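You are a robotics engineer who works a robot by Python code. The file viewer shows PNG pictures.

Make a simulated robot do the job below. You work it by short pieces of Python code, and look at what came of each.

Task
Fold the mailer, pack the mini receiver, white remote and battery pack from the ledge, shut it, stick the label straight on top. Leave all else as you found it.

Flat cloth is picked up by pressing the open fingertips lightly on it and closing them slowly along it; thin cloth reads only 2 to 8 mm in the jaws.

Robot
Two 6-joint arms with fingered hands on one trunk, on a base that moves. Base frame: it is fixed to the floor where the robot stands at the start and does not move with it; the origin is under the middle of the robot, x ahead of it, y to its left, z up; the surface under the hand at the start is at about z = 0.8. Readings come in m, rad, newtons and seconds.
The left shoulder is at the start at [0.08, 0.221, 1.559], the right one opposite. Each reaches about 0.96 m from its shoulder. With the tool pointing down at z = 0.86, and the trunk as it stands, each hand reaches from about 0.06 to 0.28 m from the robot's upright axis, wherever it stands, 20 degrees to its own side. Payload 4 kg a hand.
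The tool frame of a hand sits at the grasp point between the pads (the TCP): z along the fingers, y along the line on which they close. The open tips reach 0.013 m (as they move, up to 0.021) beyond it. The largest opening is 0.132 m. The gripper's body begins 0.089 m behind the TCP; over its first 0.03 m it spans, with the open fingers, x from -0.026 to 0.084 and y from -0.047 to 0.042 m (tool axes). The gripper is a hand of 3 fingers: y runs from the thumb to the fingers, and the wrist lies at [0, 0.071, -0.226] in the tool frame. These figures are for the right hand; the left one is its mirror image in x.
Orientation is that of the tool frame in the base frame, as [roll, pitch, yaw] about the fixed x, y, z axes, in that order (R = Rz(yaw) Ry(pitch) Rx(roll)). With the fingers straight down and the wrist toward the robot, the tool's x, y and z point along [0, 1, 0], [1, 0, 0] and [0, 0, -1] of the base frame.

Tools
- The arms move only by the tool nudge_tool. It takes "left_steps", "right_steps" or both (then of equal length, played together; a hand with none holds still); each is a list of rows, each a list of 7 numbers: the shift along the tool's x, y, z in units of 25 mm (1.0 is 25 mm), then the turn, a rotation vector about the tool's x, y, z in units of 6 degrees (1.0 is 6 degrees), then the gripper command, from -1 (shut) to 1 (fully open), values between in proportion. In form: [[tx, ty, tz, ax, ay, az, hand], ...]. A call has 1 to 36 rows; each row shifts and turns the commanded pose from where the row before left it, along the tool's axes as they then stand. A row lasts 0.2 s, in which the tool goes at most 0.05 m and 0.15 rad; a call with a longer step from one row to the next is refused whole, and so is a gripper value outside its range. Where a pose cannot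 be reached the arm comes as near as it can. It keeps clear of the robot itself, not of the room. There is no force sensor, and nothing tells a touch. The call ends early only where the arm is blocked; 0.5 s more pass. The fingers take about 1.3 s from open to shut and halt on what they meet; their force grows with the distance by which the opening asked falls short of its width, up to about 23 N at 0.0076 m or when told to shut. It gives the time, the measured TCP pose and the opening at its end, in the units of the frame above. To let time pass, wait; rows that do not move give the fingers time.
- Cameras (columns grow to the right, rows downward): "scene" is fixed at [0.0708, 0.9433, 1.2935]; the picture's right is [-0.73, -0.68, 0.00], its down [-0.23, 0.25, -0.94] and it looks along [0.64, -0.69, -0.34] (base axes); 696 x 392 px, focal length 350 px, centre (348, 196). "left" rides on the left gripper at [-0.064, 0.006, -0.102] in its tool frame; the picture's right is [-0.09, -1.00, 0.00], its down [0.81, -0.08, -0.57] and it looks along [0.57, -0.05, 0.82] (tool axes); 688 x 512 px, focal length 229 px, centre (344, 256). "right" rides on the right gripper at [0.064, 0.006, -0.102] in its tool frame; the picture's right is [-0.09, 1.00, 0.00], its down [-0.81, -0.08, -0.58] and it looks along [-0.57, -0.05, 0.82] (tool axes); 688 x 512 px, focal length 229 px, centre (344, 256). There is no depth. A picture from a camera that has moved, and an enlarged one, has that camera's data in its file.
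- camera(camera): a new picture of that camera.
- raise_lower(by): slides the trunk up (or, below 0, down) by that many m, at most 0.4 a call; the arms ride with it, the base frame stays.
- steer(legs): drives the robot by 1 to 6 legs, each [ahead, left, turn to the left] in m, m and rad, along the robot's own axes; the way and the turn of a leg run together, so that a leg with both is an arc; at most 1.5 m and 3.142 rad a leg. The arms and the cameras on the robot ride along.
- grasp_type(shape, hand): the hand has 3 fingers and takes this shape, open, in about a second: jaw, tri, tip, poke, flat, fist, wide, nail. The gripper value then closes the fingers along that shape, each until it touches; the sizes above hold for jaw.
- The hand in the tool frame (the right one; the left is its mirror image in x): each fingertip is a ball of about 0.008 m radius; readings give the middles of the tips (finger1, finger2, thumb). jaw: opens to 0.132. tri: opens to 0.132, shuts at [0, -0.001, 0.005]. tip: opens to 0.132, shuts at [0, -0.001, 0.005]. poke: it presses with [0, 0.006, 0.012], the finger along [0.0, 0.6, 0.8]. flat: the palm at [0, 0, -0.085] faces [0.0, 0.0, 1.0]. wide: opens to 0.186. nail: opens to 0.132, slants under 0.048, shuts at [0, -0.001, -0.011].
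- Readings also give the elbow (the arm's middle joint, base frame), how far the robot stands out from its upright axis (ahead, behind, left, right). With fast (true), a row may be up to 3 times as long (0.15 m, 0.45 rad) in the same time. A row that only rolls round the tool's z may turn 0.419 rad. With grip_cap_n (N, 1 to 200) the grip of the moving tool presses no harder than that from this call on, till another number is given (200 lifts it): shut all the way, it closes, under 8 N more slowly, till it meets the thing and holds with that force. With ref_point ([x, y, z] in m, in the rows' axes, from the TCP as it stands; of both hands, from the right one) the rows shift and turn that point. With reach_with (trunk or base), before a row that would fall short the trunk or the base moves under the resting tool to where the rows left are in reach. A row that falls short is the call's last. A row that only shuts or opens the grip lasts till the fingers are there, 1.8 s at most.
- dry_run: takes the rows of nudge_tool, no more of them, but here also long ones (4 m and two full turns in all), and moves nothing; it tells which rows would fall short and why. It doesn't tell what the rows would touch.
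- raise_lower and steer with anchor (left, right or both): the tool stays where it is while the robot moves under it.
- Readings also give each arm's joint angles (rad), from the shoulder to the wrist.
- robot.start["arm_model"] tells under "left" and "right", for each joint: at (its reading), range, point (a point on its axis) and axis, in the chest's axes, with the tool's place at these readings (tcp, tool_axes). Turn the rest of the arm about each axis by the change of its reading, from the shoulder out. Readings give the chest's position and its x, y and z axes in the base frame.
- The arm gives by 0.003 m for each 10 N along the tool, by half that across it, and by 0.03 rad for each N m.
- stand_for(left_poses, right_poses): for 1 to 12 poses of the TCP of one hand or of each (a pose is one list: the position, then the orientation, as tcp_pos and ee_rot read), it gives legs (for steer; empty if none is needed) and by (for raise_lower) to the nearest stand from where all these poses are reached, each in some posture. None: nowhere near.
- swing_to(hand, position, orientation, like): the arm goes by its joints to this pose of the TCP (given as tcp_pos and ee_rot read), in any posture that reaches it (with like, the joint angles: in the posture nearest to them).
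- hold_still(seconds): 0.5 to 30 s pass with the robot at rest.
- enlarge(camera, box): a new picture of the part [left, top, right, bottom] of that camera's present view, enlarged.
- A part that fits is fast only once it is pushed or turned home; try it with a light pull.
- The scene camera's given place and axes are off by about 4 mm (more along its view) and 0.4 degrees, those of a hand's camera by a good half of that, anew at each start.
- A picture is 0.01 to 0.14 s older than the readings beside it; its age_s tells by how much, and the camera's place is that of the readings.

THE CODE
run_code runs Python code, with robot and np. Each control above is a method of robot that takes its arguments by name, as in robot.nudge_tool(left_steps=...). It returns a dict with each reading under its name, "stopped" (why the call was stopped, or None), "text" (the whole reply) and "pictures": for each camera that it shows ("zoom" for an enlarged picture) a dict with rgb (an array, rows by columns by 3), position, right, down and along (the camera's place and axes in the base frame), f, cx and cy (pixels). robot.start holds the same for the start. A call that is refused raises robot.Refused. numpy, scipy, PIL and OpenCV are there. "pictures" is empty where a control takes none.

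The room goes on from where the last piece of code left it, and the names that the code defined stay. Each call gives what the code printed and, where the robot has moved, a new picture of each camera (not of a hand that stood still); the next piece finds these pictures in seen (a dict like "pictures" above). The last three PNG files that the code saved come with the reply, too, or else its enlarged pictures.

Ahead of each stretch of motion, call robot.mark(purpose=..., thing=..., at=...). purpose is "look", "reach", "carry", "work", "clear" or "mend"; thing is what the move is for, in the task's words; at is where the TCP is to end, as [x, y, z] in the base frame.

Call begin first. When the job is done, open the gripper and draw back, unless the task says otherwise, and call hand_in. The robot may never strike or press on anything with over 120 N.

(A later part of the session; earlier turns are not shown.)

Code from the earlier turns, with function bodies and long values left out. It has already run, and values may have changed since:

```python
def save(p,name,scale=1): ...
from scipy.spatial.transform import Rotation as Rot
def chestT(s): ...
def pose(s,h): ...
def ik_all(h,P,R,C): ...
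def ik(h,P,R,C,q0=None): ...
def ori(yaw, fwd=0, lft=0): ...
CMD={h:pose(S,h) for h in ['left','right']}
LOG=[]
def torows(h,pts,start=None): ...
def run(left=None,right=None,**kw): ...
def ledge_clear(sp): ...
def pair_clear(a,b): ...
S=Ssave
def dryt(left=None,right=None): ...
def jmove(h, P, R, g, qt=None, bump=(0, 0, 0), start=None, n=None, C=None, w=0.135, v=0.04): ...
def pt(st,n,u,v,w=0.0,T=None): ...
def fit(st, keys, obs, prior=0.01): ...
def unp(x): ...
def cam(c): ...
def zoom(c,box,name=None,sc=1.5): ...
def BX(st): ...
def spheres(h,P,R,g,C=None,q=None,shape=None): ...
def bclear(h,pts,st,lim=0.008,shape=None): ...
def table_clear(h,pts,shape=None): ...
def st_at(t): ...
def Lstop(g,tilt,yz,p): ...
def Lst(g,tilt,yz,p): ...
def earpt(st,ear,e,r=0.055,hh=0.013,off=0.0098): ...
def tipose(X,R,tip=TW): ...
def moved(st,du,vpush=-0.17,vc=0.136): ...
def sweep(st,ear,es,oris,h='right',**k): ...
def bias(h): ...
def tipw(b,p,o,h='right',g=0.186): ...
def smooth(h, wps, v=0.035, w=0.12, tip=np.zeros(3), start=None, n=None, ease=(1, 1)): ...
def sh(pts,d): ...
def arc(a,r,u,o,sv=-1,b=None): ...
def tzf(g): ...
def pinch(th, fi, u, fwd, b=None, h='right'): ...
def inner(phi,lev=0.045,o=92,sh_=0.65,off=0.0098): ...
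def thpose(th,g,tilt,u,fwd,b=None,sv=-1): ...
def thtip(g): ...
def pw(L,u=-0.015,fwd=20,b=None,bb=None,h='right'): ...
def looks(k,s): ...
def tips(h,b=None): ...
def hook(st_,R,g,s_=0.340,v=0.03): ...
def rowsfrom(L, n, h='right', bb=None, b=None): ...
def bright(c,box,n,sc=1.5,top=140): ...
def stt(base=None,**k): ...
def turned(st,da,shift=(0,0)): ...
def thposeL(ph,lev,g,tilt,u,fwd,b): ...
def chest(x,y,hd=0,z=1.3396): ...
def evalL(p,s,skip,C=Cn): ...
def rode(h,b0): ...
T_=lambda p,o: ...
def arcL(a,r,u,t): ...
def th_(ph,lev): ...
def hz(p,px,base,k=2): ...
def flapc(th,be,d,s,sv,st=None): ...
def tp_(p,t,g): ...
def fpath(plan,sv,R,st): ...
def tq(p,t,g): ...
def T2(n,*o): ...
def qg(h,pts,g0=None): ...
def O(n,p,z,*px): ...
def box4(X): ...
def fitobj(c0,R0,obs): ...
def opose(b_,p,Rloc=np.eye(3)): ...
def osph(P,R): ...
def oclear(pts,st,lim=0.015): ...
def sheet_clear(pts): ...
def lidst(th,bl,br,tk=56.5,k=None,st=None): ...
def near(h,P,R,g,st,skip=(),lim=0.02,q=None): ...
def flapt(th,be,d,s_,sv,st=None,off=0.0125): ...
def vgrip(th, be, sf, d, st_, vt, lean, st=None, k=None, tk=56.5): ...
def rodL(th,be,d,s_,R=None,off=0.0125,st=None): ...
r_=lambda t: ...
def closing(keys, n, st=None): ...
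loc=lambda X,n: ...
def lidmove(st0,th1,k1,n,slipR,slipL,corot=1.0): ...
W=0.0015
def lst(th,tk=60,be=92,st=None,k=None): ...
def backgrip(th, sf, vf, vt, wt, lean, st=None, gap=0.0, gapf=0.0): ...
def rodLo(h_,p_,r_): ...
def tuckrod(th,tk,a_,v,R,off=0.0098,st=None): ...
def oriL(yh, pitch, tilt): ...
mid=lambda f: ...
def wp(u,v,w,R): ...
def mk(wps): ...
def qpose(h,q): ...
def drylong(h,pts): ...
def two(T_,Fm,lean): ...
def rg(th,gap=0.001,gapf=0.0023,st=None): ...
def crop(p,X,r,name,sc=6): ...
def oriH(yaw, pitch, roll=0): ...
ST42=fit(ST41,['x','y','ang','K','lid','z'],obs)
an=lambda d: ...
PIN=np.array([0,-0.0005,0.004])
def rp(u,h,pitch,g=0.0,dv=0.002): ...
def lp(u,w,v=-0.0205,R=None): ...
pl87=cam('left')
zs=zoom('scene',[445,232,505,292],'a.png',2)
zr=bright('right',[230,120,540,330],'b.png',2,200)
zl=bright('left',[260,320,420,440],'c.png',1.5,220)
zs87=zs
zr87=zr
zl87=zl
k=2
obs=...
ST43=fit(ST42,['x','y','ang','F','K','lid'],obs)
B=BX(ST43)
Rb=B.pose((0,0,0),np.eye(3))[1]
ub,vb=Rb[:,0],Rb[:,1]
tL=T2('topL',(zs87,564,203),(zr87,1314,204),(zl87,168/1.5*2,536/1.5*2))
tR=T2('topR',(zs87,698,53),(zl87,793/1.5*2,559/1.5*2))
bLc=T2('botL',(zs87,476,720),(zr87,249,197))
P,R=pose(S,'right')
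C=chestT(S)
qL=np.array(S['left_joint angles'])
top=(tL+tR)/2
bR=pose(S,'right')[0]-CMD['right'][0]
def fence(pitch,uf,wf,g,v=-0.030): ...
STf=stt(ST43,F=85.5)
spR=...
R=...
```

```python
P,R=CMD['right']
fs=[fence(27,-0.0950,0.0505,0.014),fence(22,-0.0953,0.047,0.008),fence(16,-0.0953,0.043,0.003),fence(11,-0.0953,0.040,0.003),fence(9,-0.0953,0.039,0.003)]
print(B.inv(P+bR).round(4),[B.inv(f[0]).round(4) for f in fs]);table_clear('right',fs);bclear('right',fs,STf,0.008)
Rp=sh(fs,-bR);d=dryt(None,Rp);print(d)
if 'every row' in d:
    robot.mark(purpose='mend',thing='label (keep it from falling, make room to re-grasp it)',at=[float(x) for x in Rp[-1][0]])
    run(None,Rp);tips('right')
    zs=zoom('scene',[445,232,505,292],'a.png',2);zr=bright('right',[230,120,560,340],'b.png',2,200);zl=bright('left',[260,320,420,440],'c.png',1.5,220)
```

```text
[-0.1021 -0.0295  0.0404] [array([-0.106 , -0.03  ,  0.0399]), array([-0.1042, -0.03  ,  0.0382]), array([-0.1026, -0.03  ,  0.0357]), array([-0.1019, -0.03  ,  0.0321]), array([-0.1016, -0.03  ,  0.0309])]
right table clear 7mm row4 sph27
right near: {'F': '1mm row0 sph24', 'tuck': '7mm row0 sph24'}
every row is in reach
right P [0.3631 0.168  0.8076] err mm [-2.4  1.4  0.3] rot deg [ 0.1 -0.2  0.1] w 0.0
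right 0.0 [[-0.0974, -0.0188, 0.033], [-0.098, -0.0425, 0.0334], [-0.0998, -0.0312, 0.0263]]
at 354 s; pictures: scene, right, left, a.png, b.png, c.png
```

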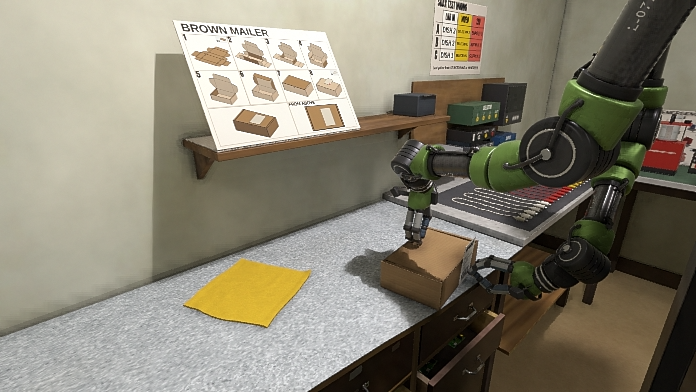

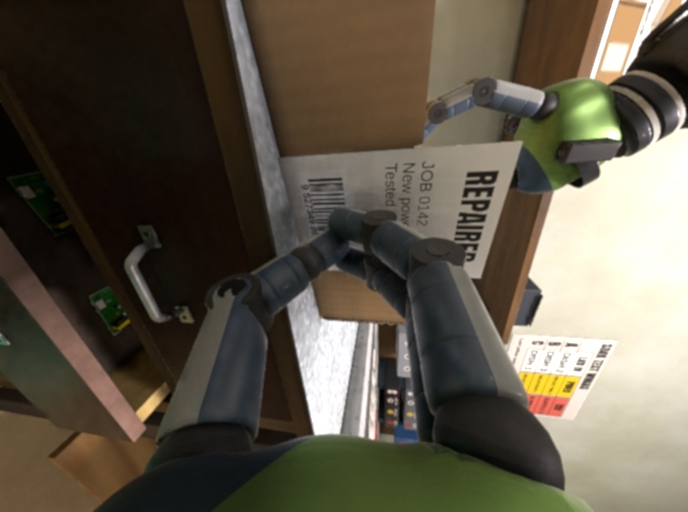

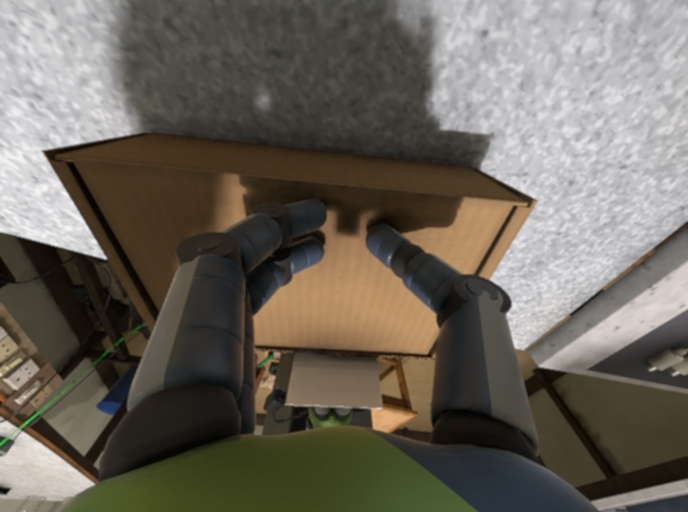

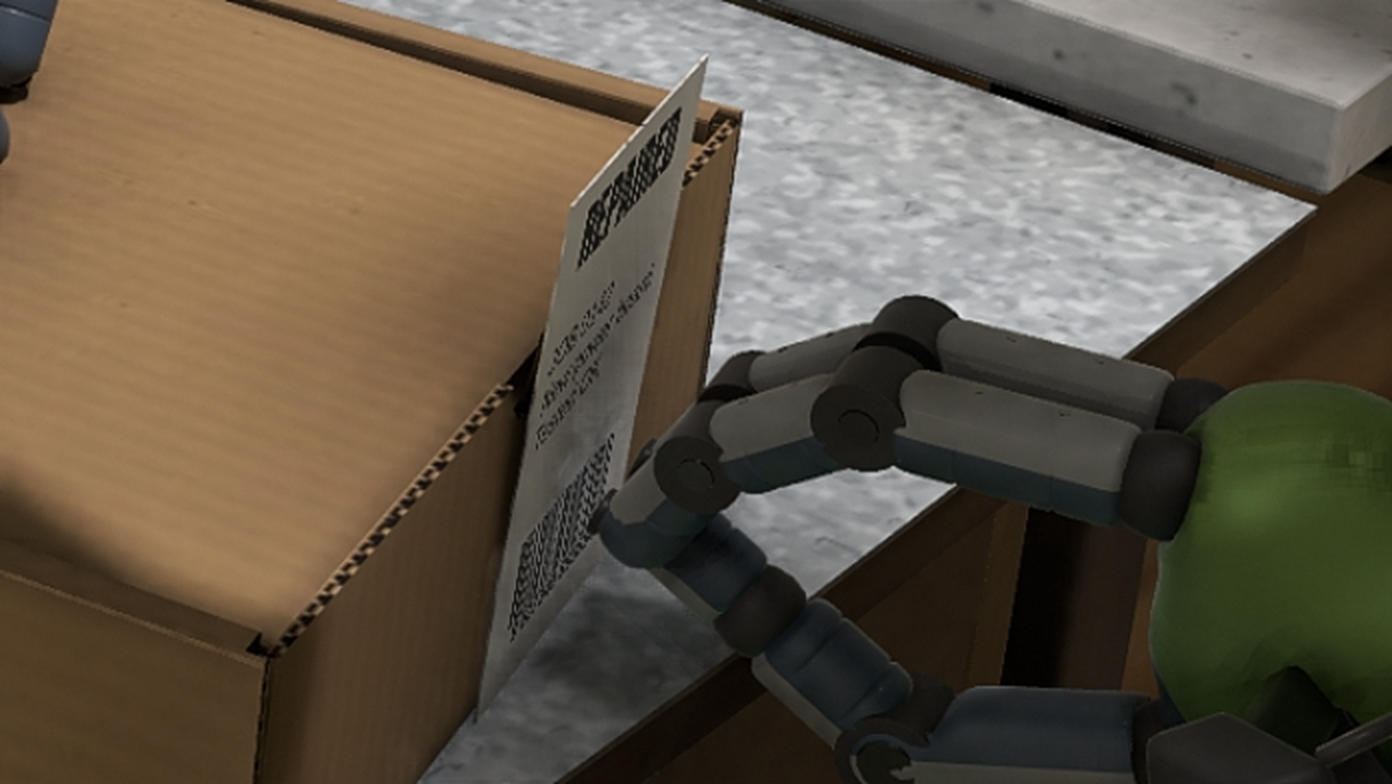

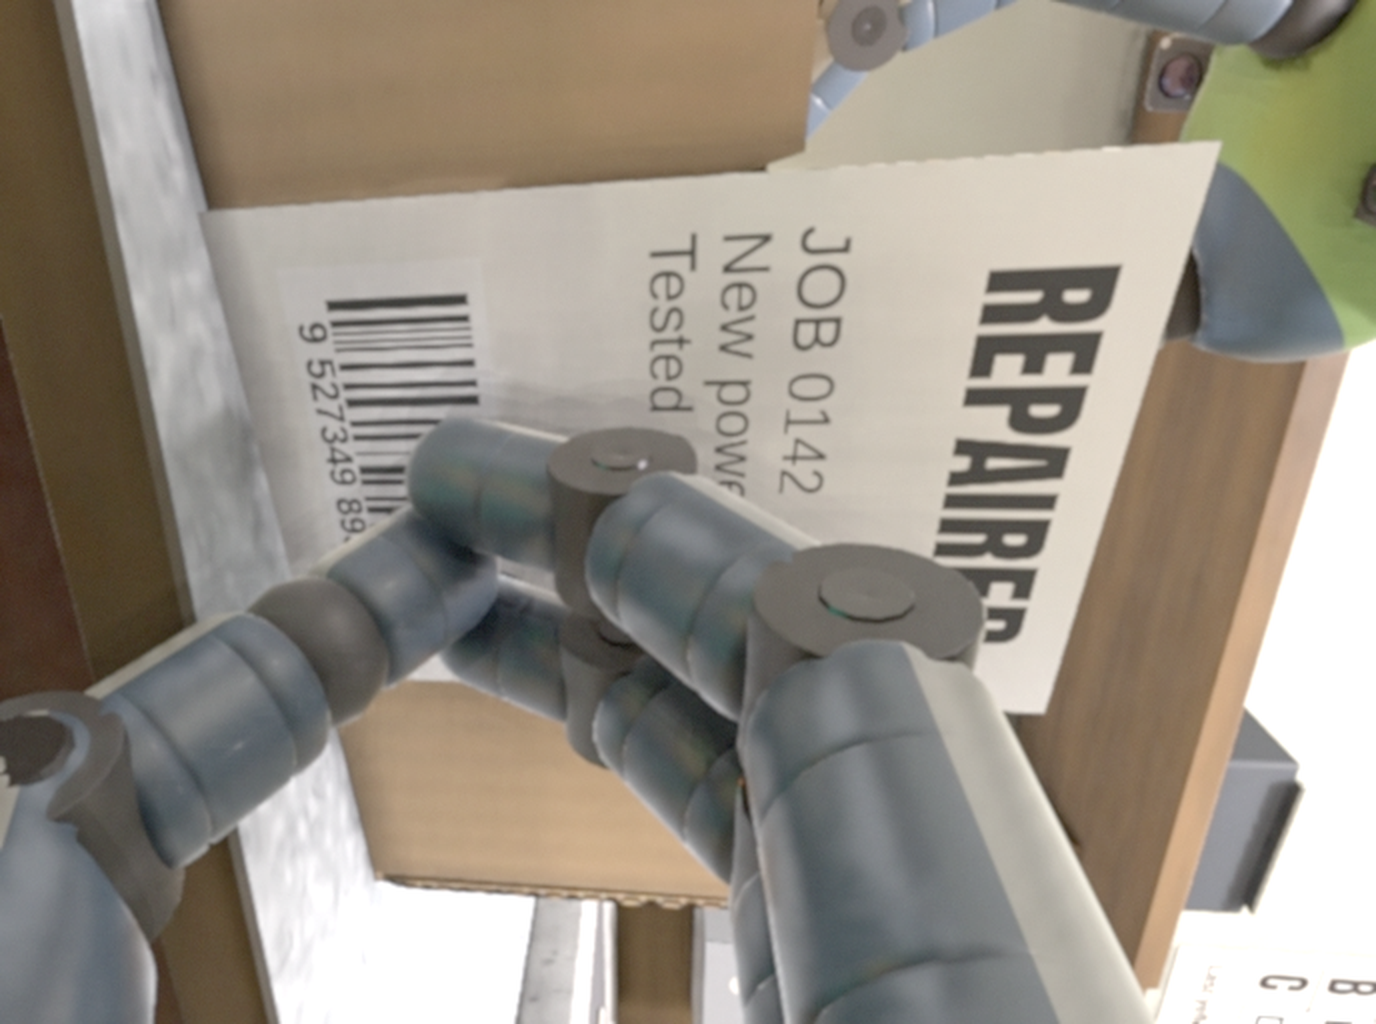

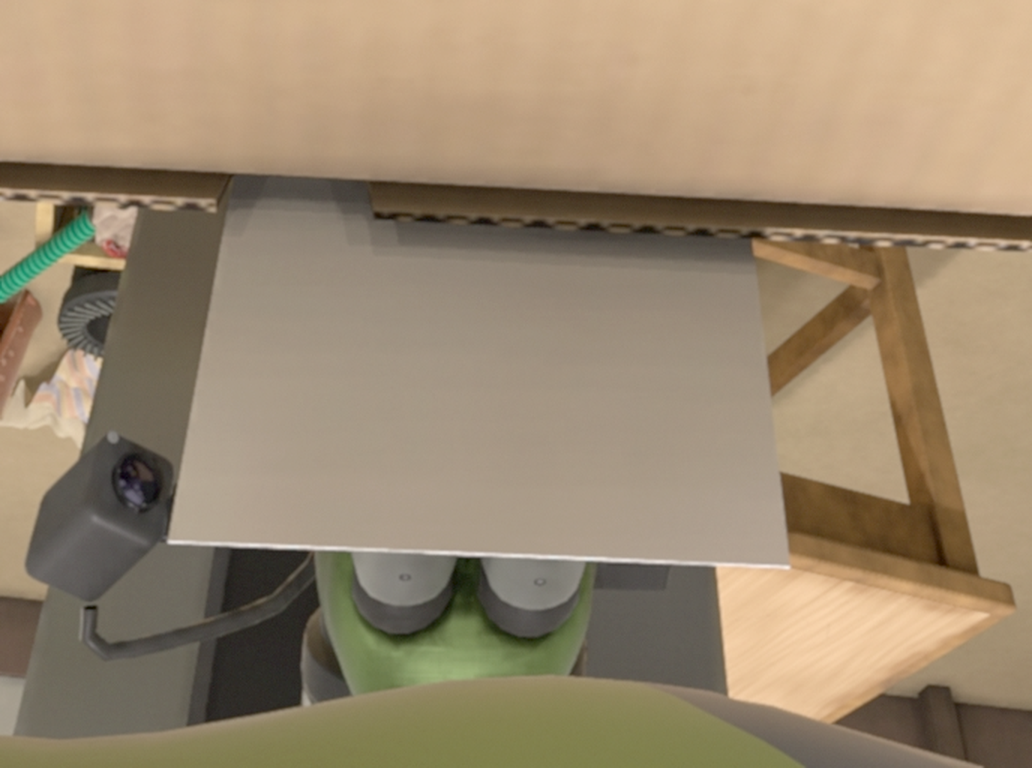

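```python
tL=T2('topL',(zs,570,207),(zr,1221,141),(zl,167/1.5*2,542/1.5*2));tR=T2('topR',(zs,705,57),(zr,1047,713),(zl,789/1.5*2,566/1.5*2));print(B.inv(tL).round(4),B.inv(tR).round(4));top=(tL+tR)/2
C=chestT(S);qL=np.array(S['left_joint angles']);bL=np.array([-0.0015,-0.001,0.001])
RP=Rb@ori(180,-8,0);PP=top+np.array([0.001,0,-0.0125])-RP@PIN;PA=PP+np.array([0.002,0,0.036])
P,R=CMD['left'];l0=[(P+[0,0,0.008],R,0.02),(P+[0,0,0.03],R,0.02)]
Lp=l0+jmove('left',PA-bL,RP,0.026,qt=[-0.8,-0.1,0,1.6,-0.4,-1.2,-2.3],start=l0[-1],bump=(0.02,0,0.045),w=0.26,v=0.05)
Lp=qg('left',Lp);q=qL;spR=spheres('right',*pose(S,'right'),0.0);labp=np.array([[*(tL+(tR-tL)*a_-[0,0,h]),0.001] for a_ in np.linspace(0,1,7) for h in (0,0.02)])
prev=R
for p in Lp:
    q,m=ik('left',p[0],p[1],C,q);sp_=spheres('left',*p,q=q);print(B.inv(p[0]).round(3),q.round(2),'m%.2f'%m,'rot %.2f'%Rot.from_matrix(prev.T@p[1]).magnitude(),'pair %.3f label %.3f ledge %.3f'%(pair_clear(sp_,spR),pair_clear(sp_,labp),ledge_clear(sp_)),near('left',*p,ST43,lim=0.025,q=q));prev=p[1]
r=robot.dry_run(left_steps=torows('left',Lp+smooth('left',[(PP-bL,RP,0.026)],start=Lp[-1],v=0.015)));print(r['text'][:300])
```

```text
topL [0.3753 0.2103 0.8881] [1.2 1.2 1.2]
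topR [0.3837 0.1354 0.8887] [1.7 1.6 1.3]
[-0.0852  0.0104  0.1111] [-0.0844 -0.065   0.1117]
[ 0.052 -0.018  0.092] [-0.43  0.21  0.    1.22  0.69 -1.24  1.76] m0.44 rot 0.00 pair 0.125 label 0.114 ledge 0.166 {'K': (9, 15), 'lid': (3, 15)}
[ 0.052 -0.018  0.114] [-0.43  0.2   0.    1.3   0.68 -1.29  1.81] m0.52 rot 0.00 pair 0.135 label 0.115 ledge 0.153 {}
[ 0.056 -0.017  0.116] [-0.43  0.2   0.    1.31  0.66 -1.29  1.76] m0.53 rot 0.06 pair 0.141 label 0.121 ledge 0.150 {}
[ 0.071 -0.016  0.121] [-0.45  0.19  0.    1.34  0.62 -1.3   1.6 ] m0.56 rot 0.19 pair 0.160 label 0.134 ledge 0.143 {}
[ 0.09  -0.019  0.132] [-0.47  0.18  0.    1.37  0.56 -1.32  1.39] m0.59 rot 0.26 pair 0.177 label 0.141 ledge 0.138 {}
[ 0.106 -0.026  0.146] [-0.48  0.17  0.    1.41  0.5  -1.34  1.18] m0.63 rot 0.26 pair 0.184 label 0.146 ledge 0.140 {}
[ 0.118 -0.036  0.161] [-0.5   0.16  0.    1.44  0.45 -1.35  0.96] m0.66 rot 0.26 pair 0.191 label 0.152 ledge 0.147 {}
[ 0.125 -0.05   0.177] [-0.52  0.15  0.    1.48  0.39 -1.36  0.74] m0.64 rot 0.26 pair 0.197 label 0.155 ledge 0.144 {}
[ 0.127 -0.067  0.191] [-0.54  0.14  0.    1.51  0.34 -1.38  0.52] m0.63 rot 0.26 pair 0.201 label 0.156 ledge 0.134 {}
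[ 0.123 -0.084  0.204] [-0.56  0.13  0.    1.53  0.28 -1.38  0.3 ] m0.62 rot 0.26 pair 0.204 label 0.156 ledge 0.132 {}
[ 0.114 -0.101  0.213] [-0.58  0.12  0.    1.56  0.23 -1.39  0.08] m0.62 rot 0.26 pair 0.203 label 0.156 ledge 0.135 {}
[ 0.099 -0.116  0.219] [-0.6   0.1   0.    1.59  0.17 -1.39 -0.15] m0.62 rot 0.26 pair 0.201 label 0.152 ledge 0.143 {}
[ 0.08  -0.129  0.22 ] [-0.62  0.09  0.    1.61  0.12 -1.39 -0.37] m0.62 rot 0.26 pair 0.198 label 0.146 ledge 0.159 {}
[ 0.058 -0.137  0.218] [-0.64  0.07  0.    1.63  0.07 -1.38 -0.6 ] m0.62 rot 0.26 pair 0.188 label 0.138 ledge 0.181 {}
[ 0.034 -0.141  0.211] [-0.66  0.05  0.    1.65  0.01 -1.37 -0.82] m0.63 rot 0.26 pair 0.172 label 0.128 ledge 0.208 {}
[ 0.01  -0.139  0.202] [-0.68  0.03  0.    1.67 -0.04 -1.36 -1.05] m0.65 rot 0.26 pair 0.159 label 0.117 ledge 0.228 {}
[-0.014 -0.131  0.19 ] [-0.7   0.01  0.    1.69 -0.1  -1.35 -1.27] m0.66 rot 0.26 pair 0.150 label 0.104 ledge 0.238 {}
[-0.035 -0.118  0.177] [-0.72 -0.01  0.    1.7  -0.15 -1.33 -1.49] m0.68 rot 0.26 pair 0.134 label 0.083 ledge 0.250 {}
[-0.053 -0.1    0.164] [-0.75 -0.03  0.    1.71 -0.21 -1.31 -1.7 ] m0.70 rot 0.26 pair 0.101 label 0.057 ledge 0.261 {}
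[-0.067 -0.078  0.152] [-0.77 -0.05  0.    1.72 -0.27 -1.29 -1.92] m0.72 rot 0.26 pair 0.072 label 0.032 ledge 0.269 {}
[-0.076 -0.053  0.143] [-0.8  -0.07  0.    1.73 -0.33 -1.26 -2.13] m0.74 rot 0.26 pair 0.050 label 0.025 ledge 0.277 {}
[-0.08  -0.033  0.139] [-0.82 -0.09  0.    1.74 -0.38 -1.25 -2.28] m0.72 rot 0.19 pair 0.045 label 0.022 ledge 0.283 {}
[-0.08  -0.027  0.138] [-0.83 -0.1   0.    1.74 -0.39 -1.24 -2.33] m0.67 rot 0.06 pair 0.044 label 0.021 ledge 0.285 {}
every row is in reach
left fingertips at the last pose, as now bent (base frame): [[0.362, 0.183, 0.876], [0.364, 0.159, 0.876], [0.402, 0.175, 0.872]]
at 354 s; pictures: scene
```

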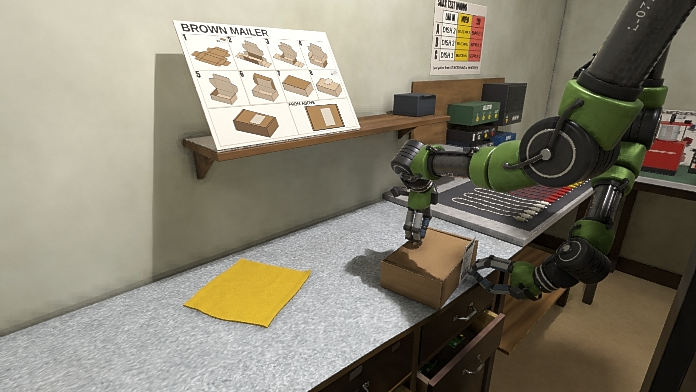

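```python
robot.mark(purpose='mend',thing='label (re-grasp its top edge)',at=[float(x) for x in PP])
run(Lp,None,fast=True);tips('left')
zs=zoom('scene',[440,210,510,292],'a.png',2);pl88=cam('left');save(pl88,'b.png',2);pr88=cam('right');save(pr88,'c.png',2)
```

```text
left P [0.3859 0.1722 0.9153] err mm [ 1.8 -1.7  0.3] rot deg [ 0.   0.3 -0. ] w 0.0261
left 0.0261 [[-0.1002, -0.0165, 0.1365], [-0.1004, -0.0404, 0.1359], [-0.0573, -0.0291, 0.1306]]
at 360 s; pictures: scene, left, a.png, b.png, c.png
```

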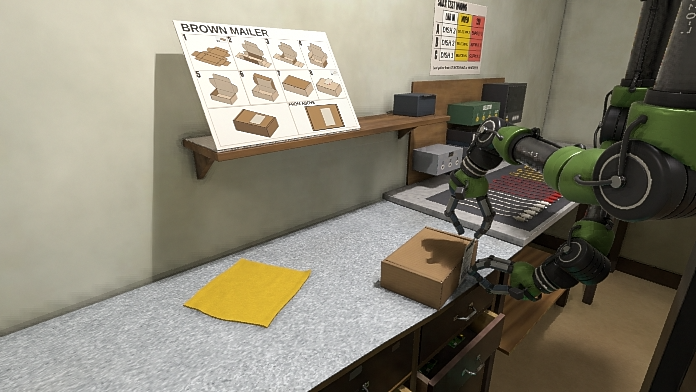

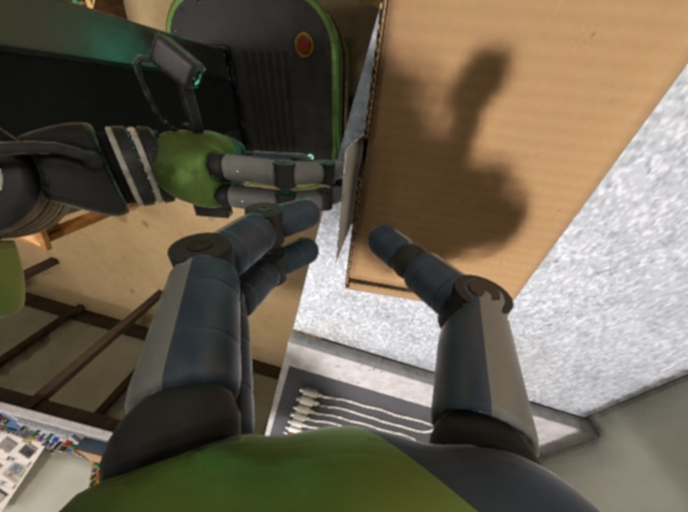

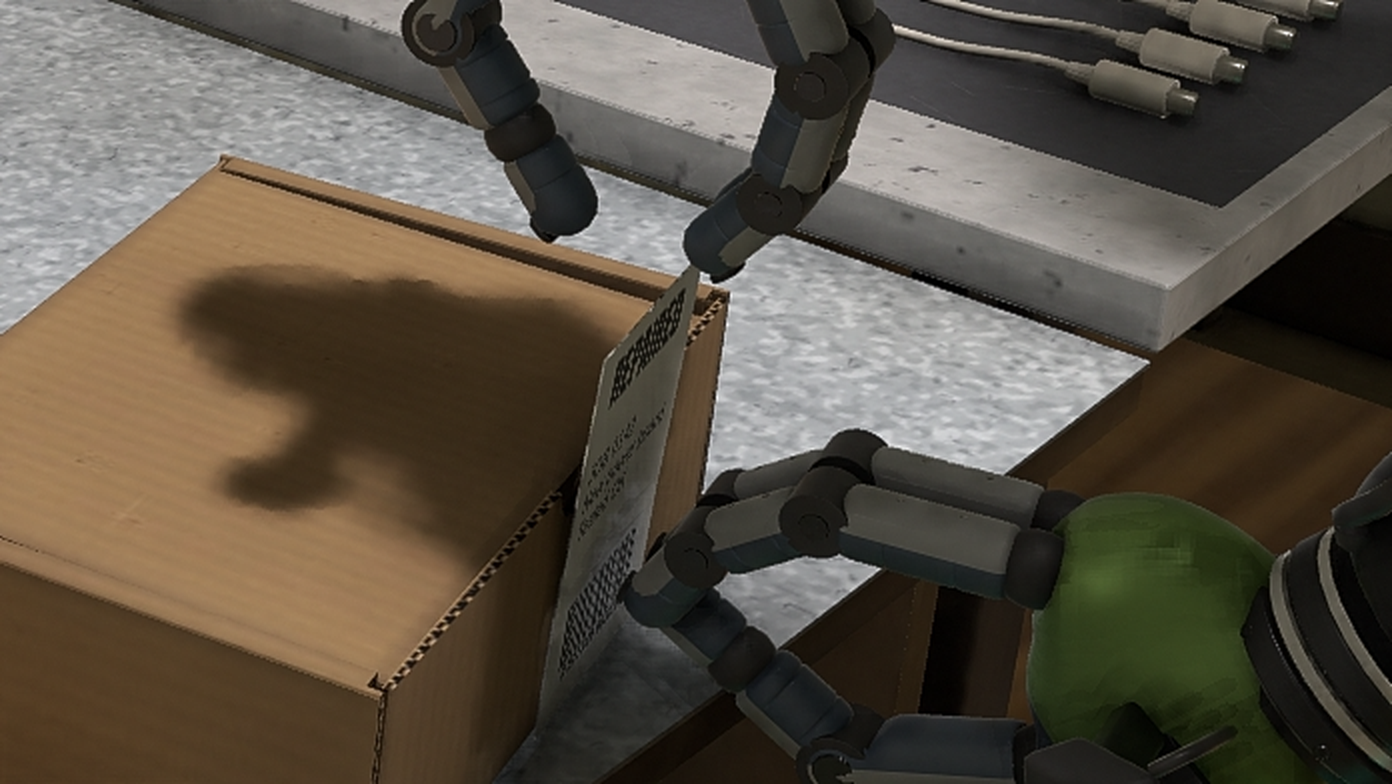

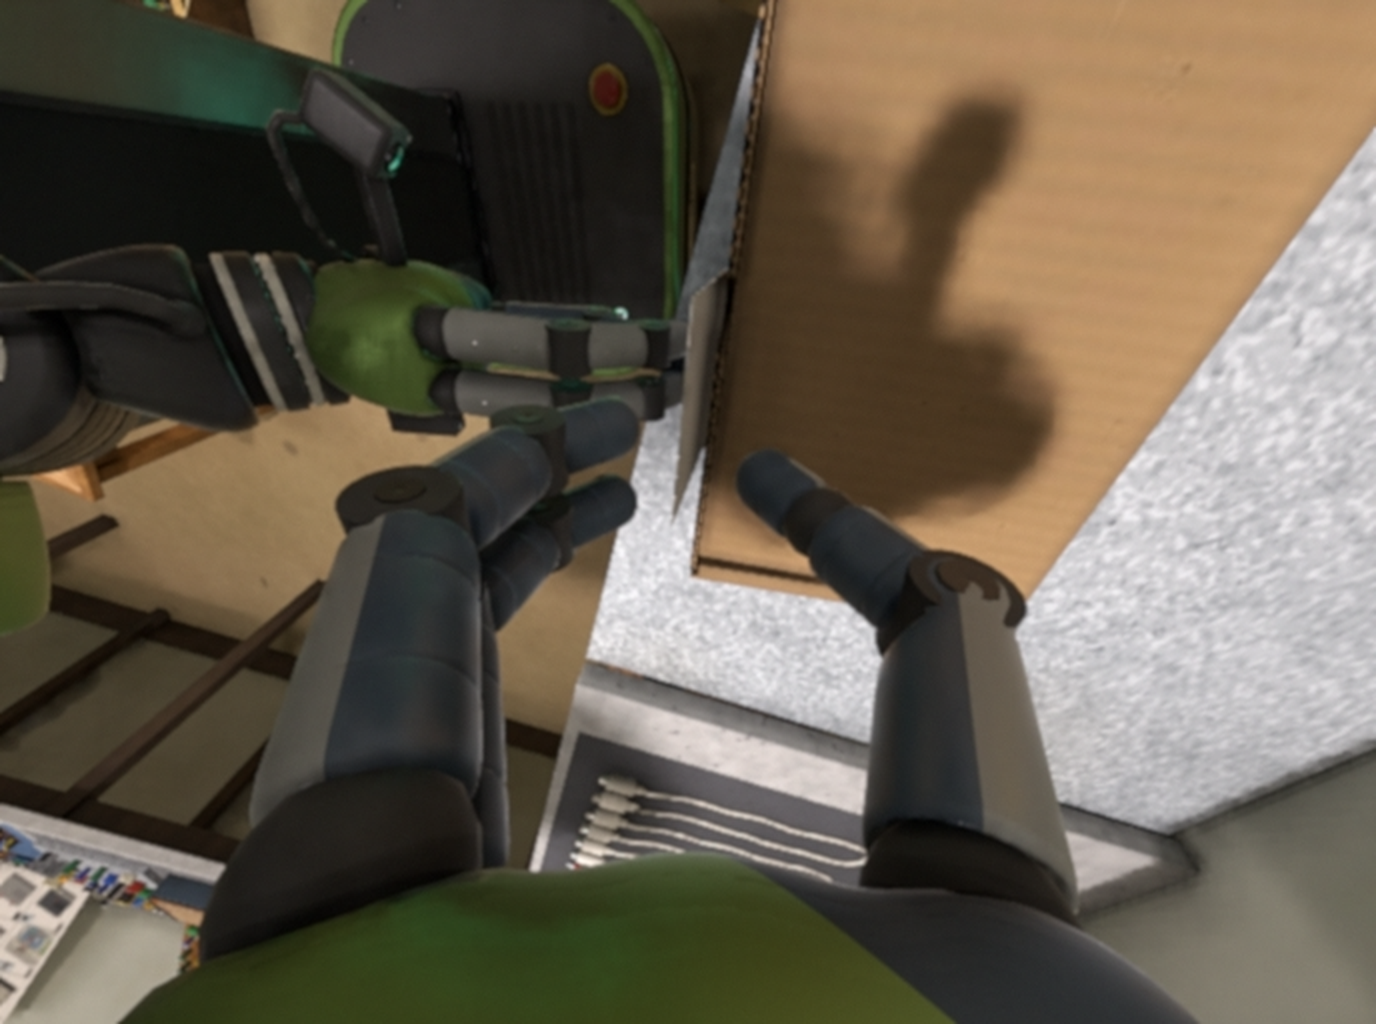

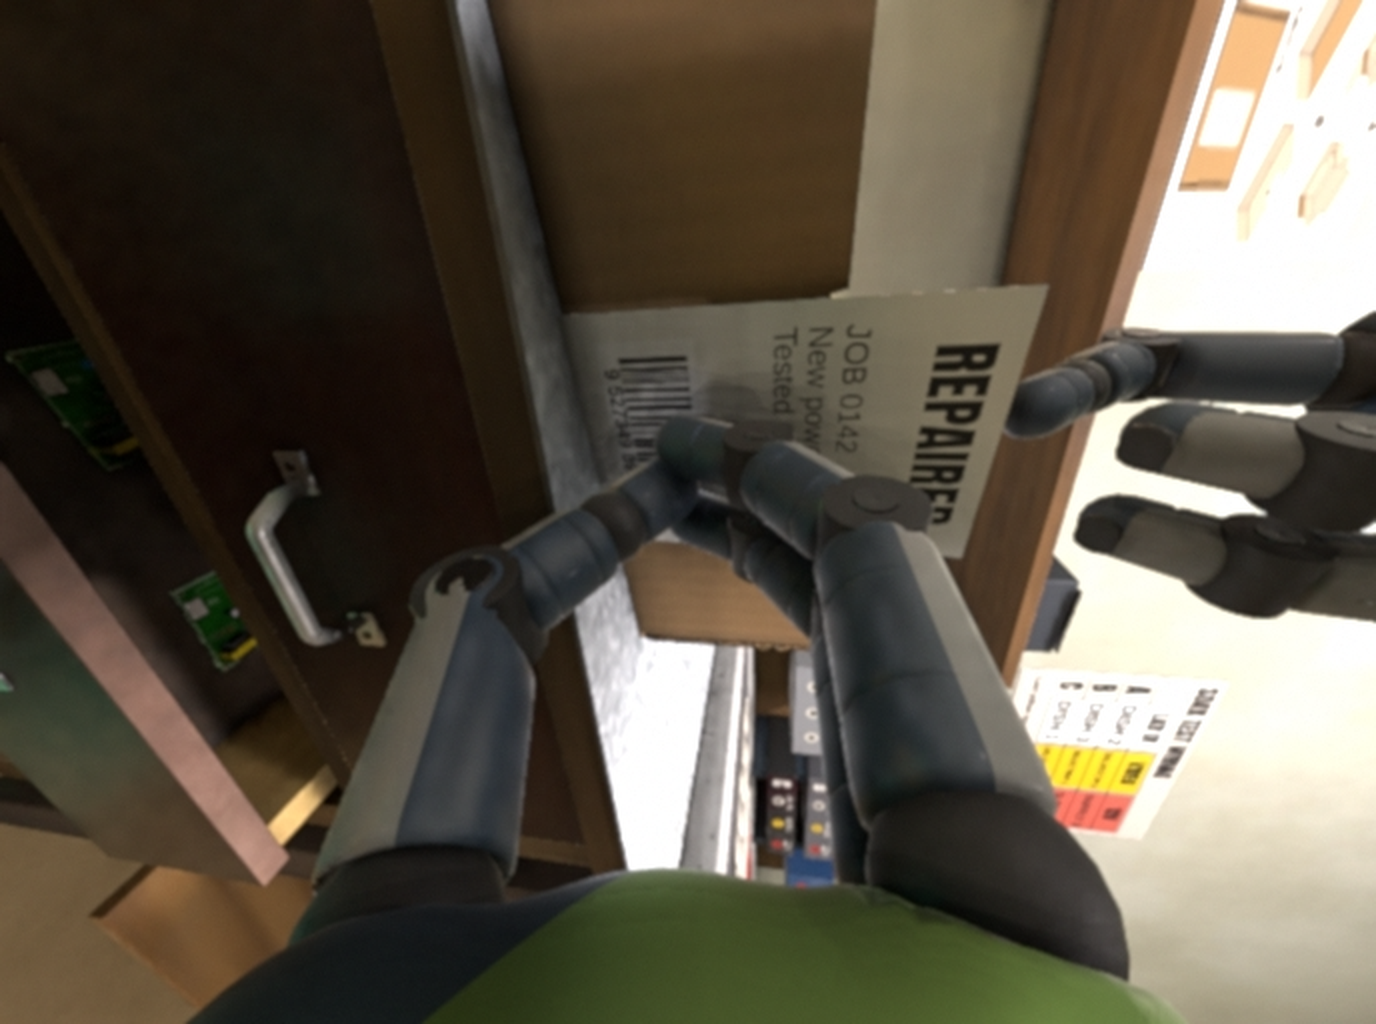

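```python
tL=T2('topL',(zs,604,358),(pl88,691,295),(pr88,1047,284));tR=T2('topR',(zs,697,266),(pl88,674,517),(pr88,963,557));top=(tL+tR)/2;print(B.inv(tL).round(4),B.inv(tR).round(4))
bL=pose(S,'left')[0]-CMD['left'][0];bL=bL*[0.6,1,0]+[0,0,0.0015]
PP=top+np.array([0.001,0,-0.013])-RP@PIN;print(B.inv(PP+RP@PIN))
Lp=smooth('left',[(PP+[0,0,0.018]-bL,RP,0.026),(PP-bL,RP,0.026)],v=0.013);Lp=[(p[0],p[1],0.026) for p in Lp]
print('pair',pair_clear(spheres('left',PP,RP,0.026),spheres('right',*pose(S,'right'),0.0)),near('left',PP,RP,0.026,ST43))
d=dryt(Lp);print(d)
if 'every row' in d:
    robot.mark(purpose='mend',thing='label (re-grasp its top edge)',at=[float(x) for x in PP])
    run(Lp);tips('left')
    zs=zoom('scene',[440,220,505,285],'a.png',2);zl=zoom('left',[250,130,450,330],'b.png',1.5);zr=bright('right',[380,110,620,330],'c.png',1.5,200)
```

```text
topL [0.3757 0.2111 0.8877] [0.6 1.2 1.5]
topR [0.3833 0.138  0.8859] [1.9 1.  1.4]
[-0.0847  0.0111  0.1107] [-0.0846 -0.0624  0.1089]
[-0.0836 -0.0257  0.0968]
pair 0.014160121431250755 {'F': (16, 33), 'lid': (11, 33), 'tuck': (16, 33)}
every row is in reach
left P [0.3793 0.1736 0.8768] err mm [-0.1 -2.6  0.5] rot deg [0.  0.3 0.1] w 0.0261
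left 0.0261 [[-0.1066, -0.0145, 0.098], [-0.1068, -0.0384, 0.0974], [-0.0637, -0.027, 0.0921]]
at 361 s; pictures: scene, left, a.png, b.png, c.png
```

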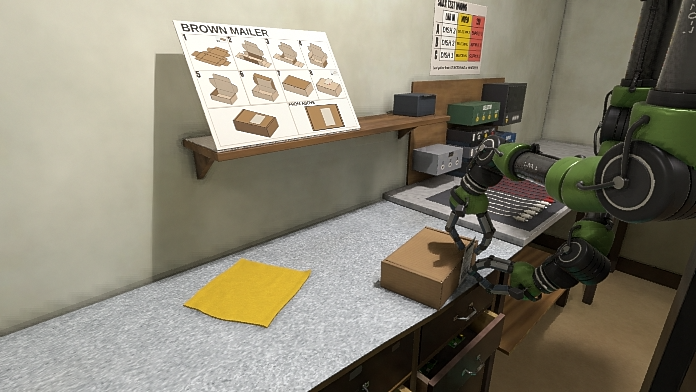

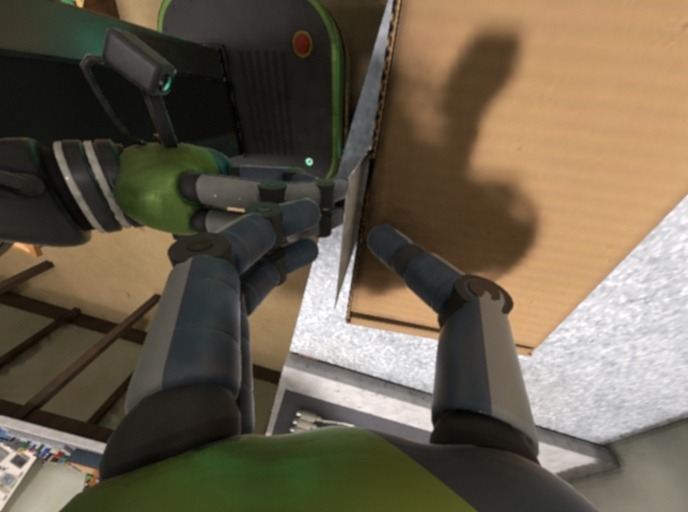

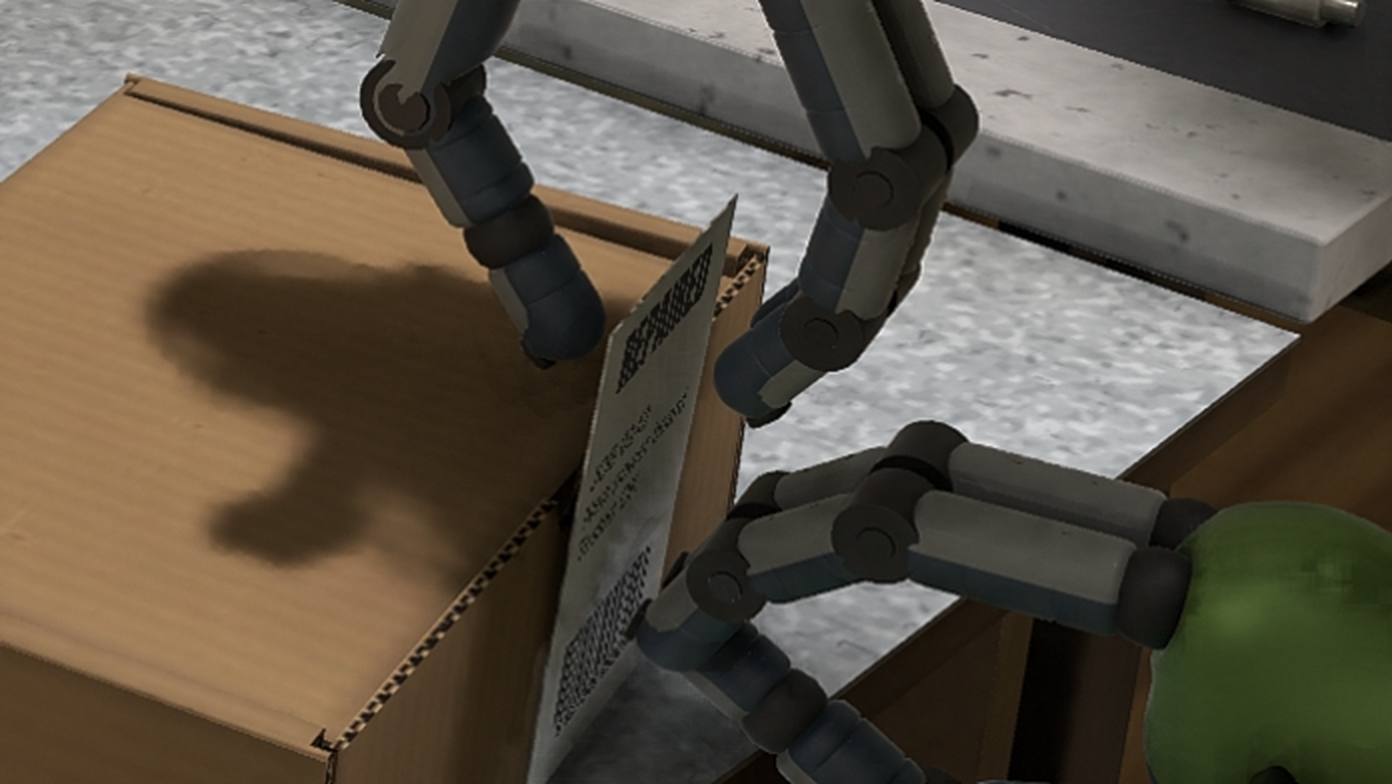

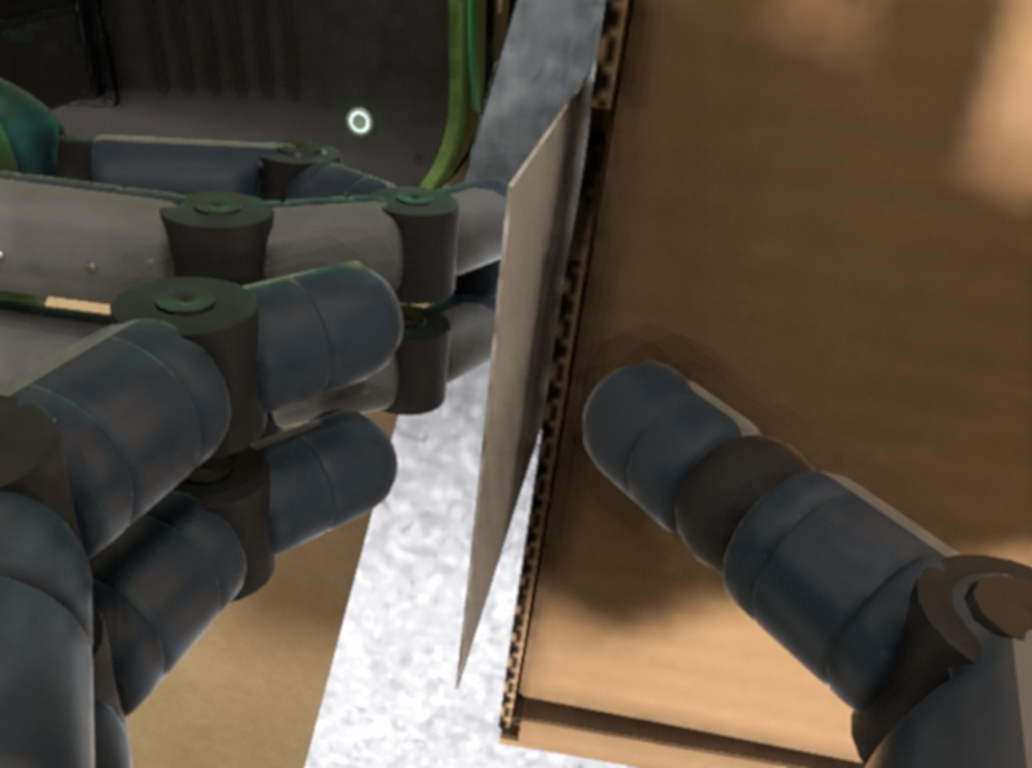

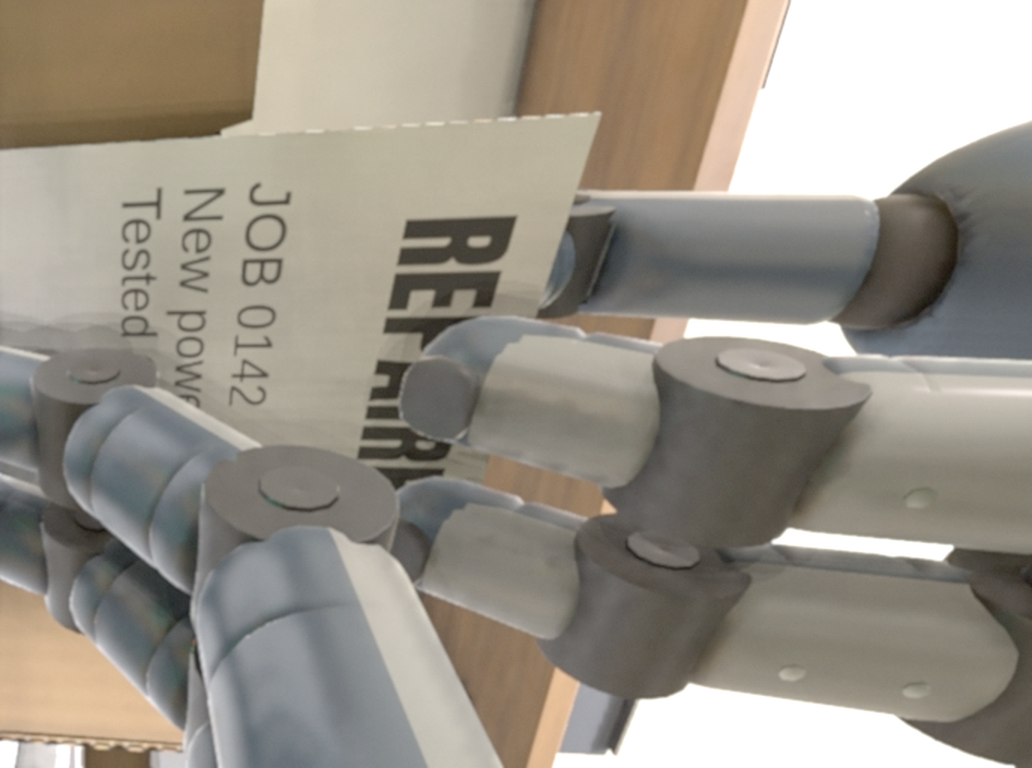

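```python
P,R=CMD['left'];P1=P+ub*0.0015+np.array([0,0,0.0015])
run([(P1,R,0.016),(P1,R,0.0)],None,grip_cap_n=6);print(S['left_fingertips'],S['clock']);tips('left')
zs=zoom('scene',[440,220,505,285],'a.png',2);zl=zoom('left',[250,130,450,330],'b.png',1.5);zr=bright('right',[250,110,620,330],'c.png',1.5,200)
```

```text
left P [0.3798 0.1762 0.8779] err mm [-1.1 -0.2  0.1] rot deg [0.  0.3 0.1] w 0.0013
[[-0.0127, 0.0072, 0.0037], [0.0115, 0.0065, 0.0049], [0.0, -0.0075, 0.0029]] 362.8
left 0.0013 [[-0.0918, -0.0113, 0.0983], [-0.0913, -0.0355, 0.097], [-0.0772, -0.024, 0.0969]]
at 363 s; pictures: scene, left, a.png, b.png, c.png
```

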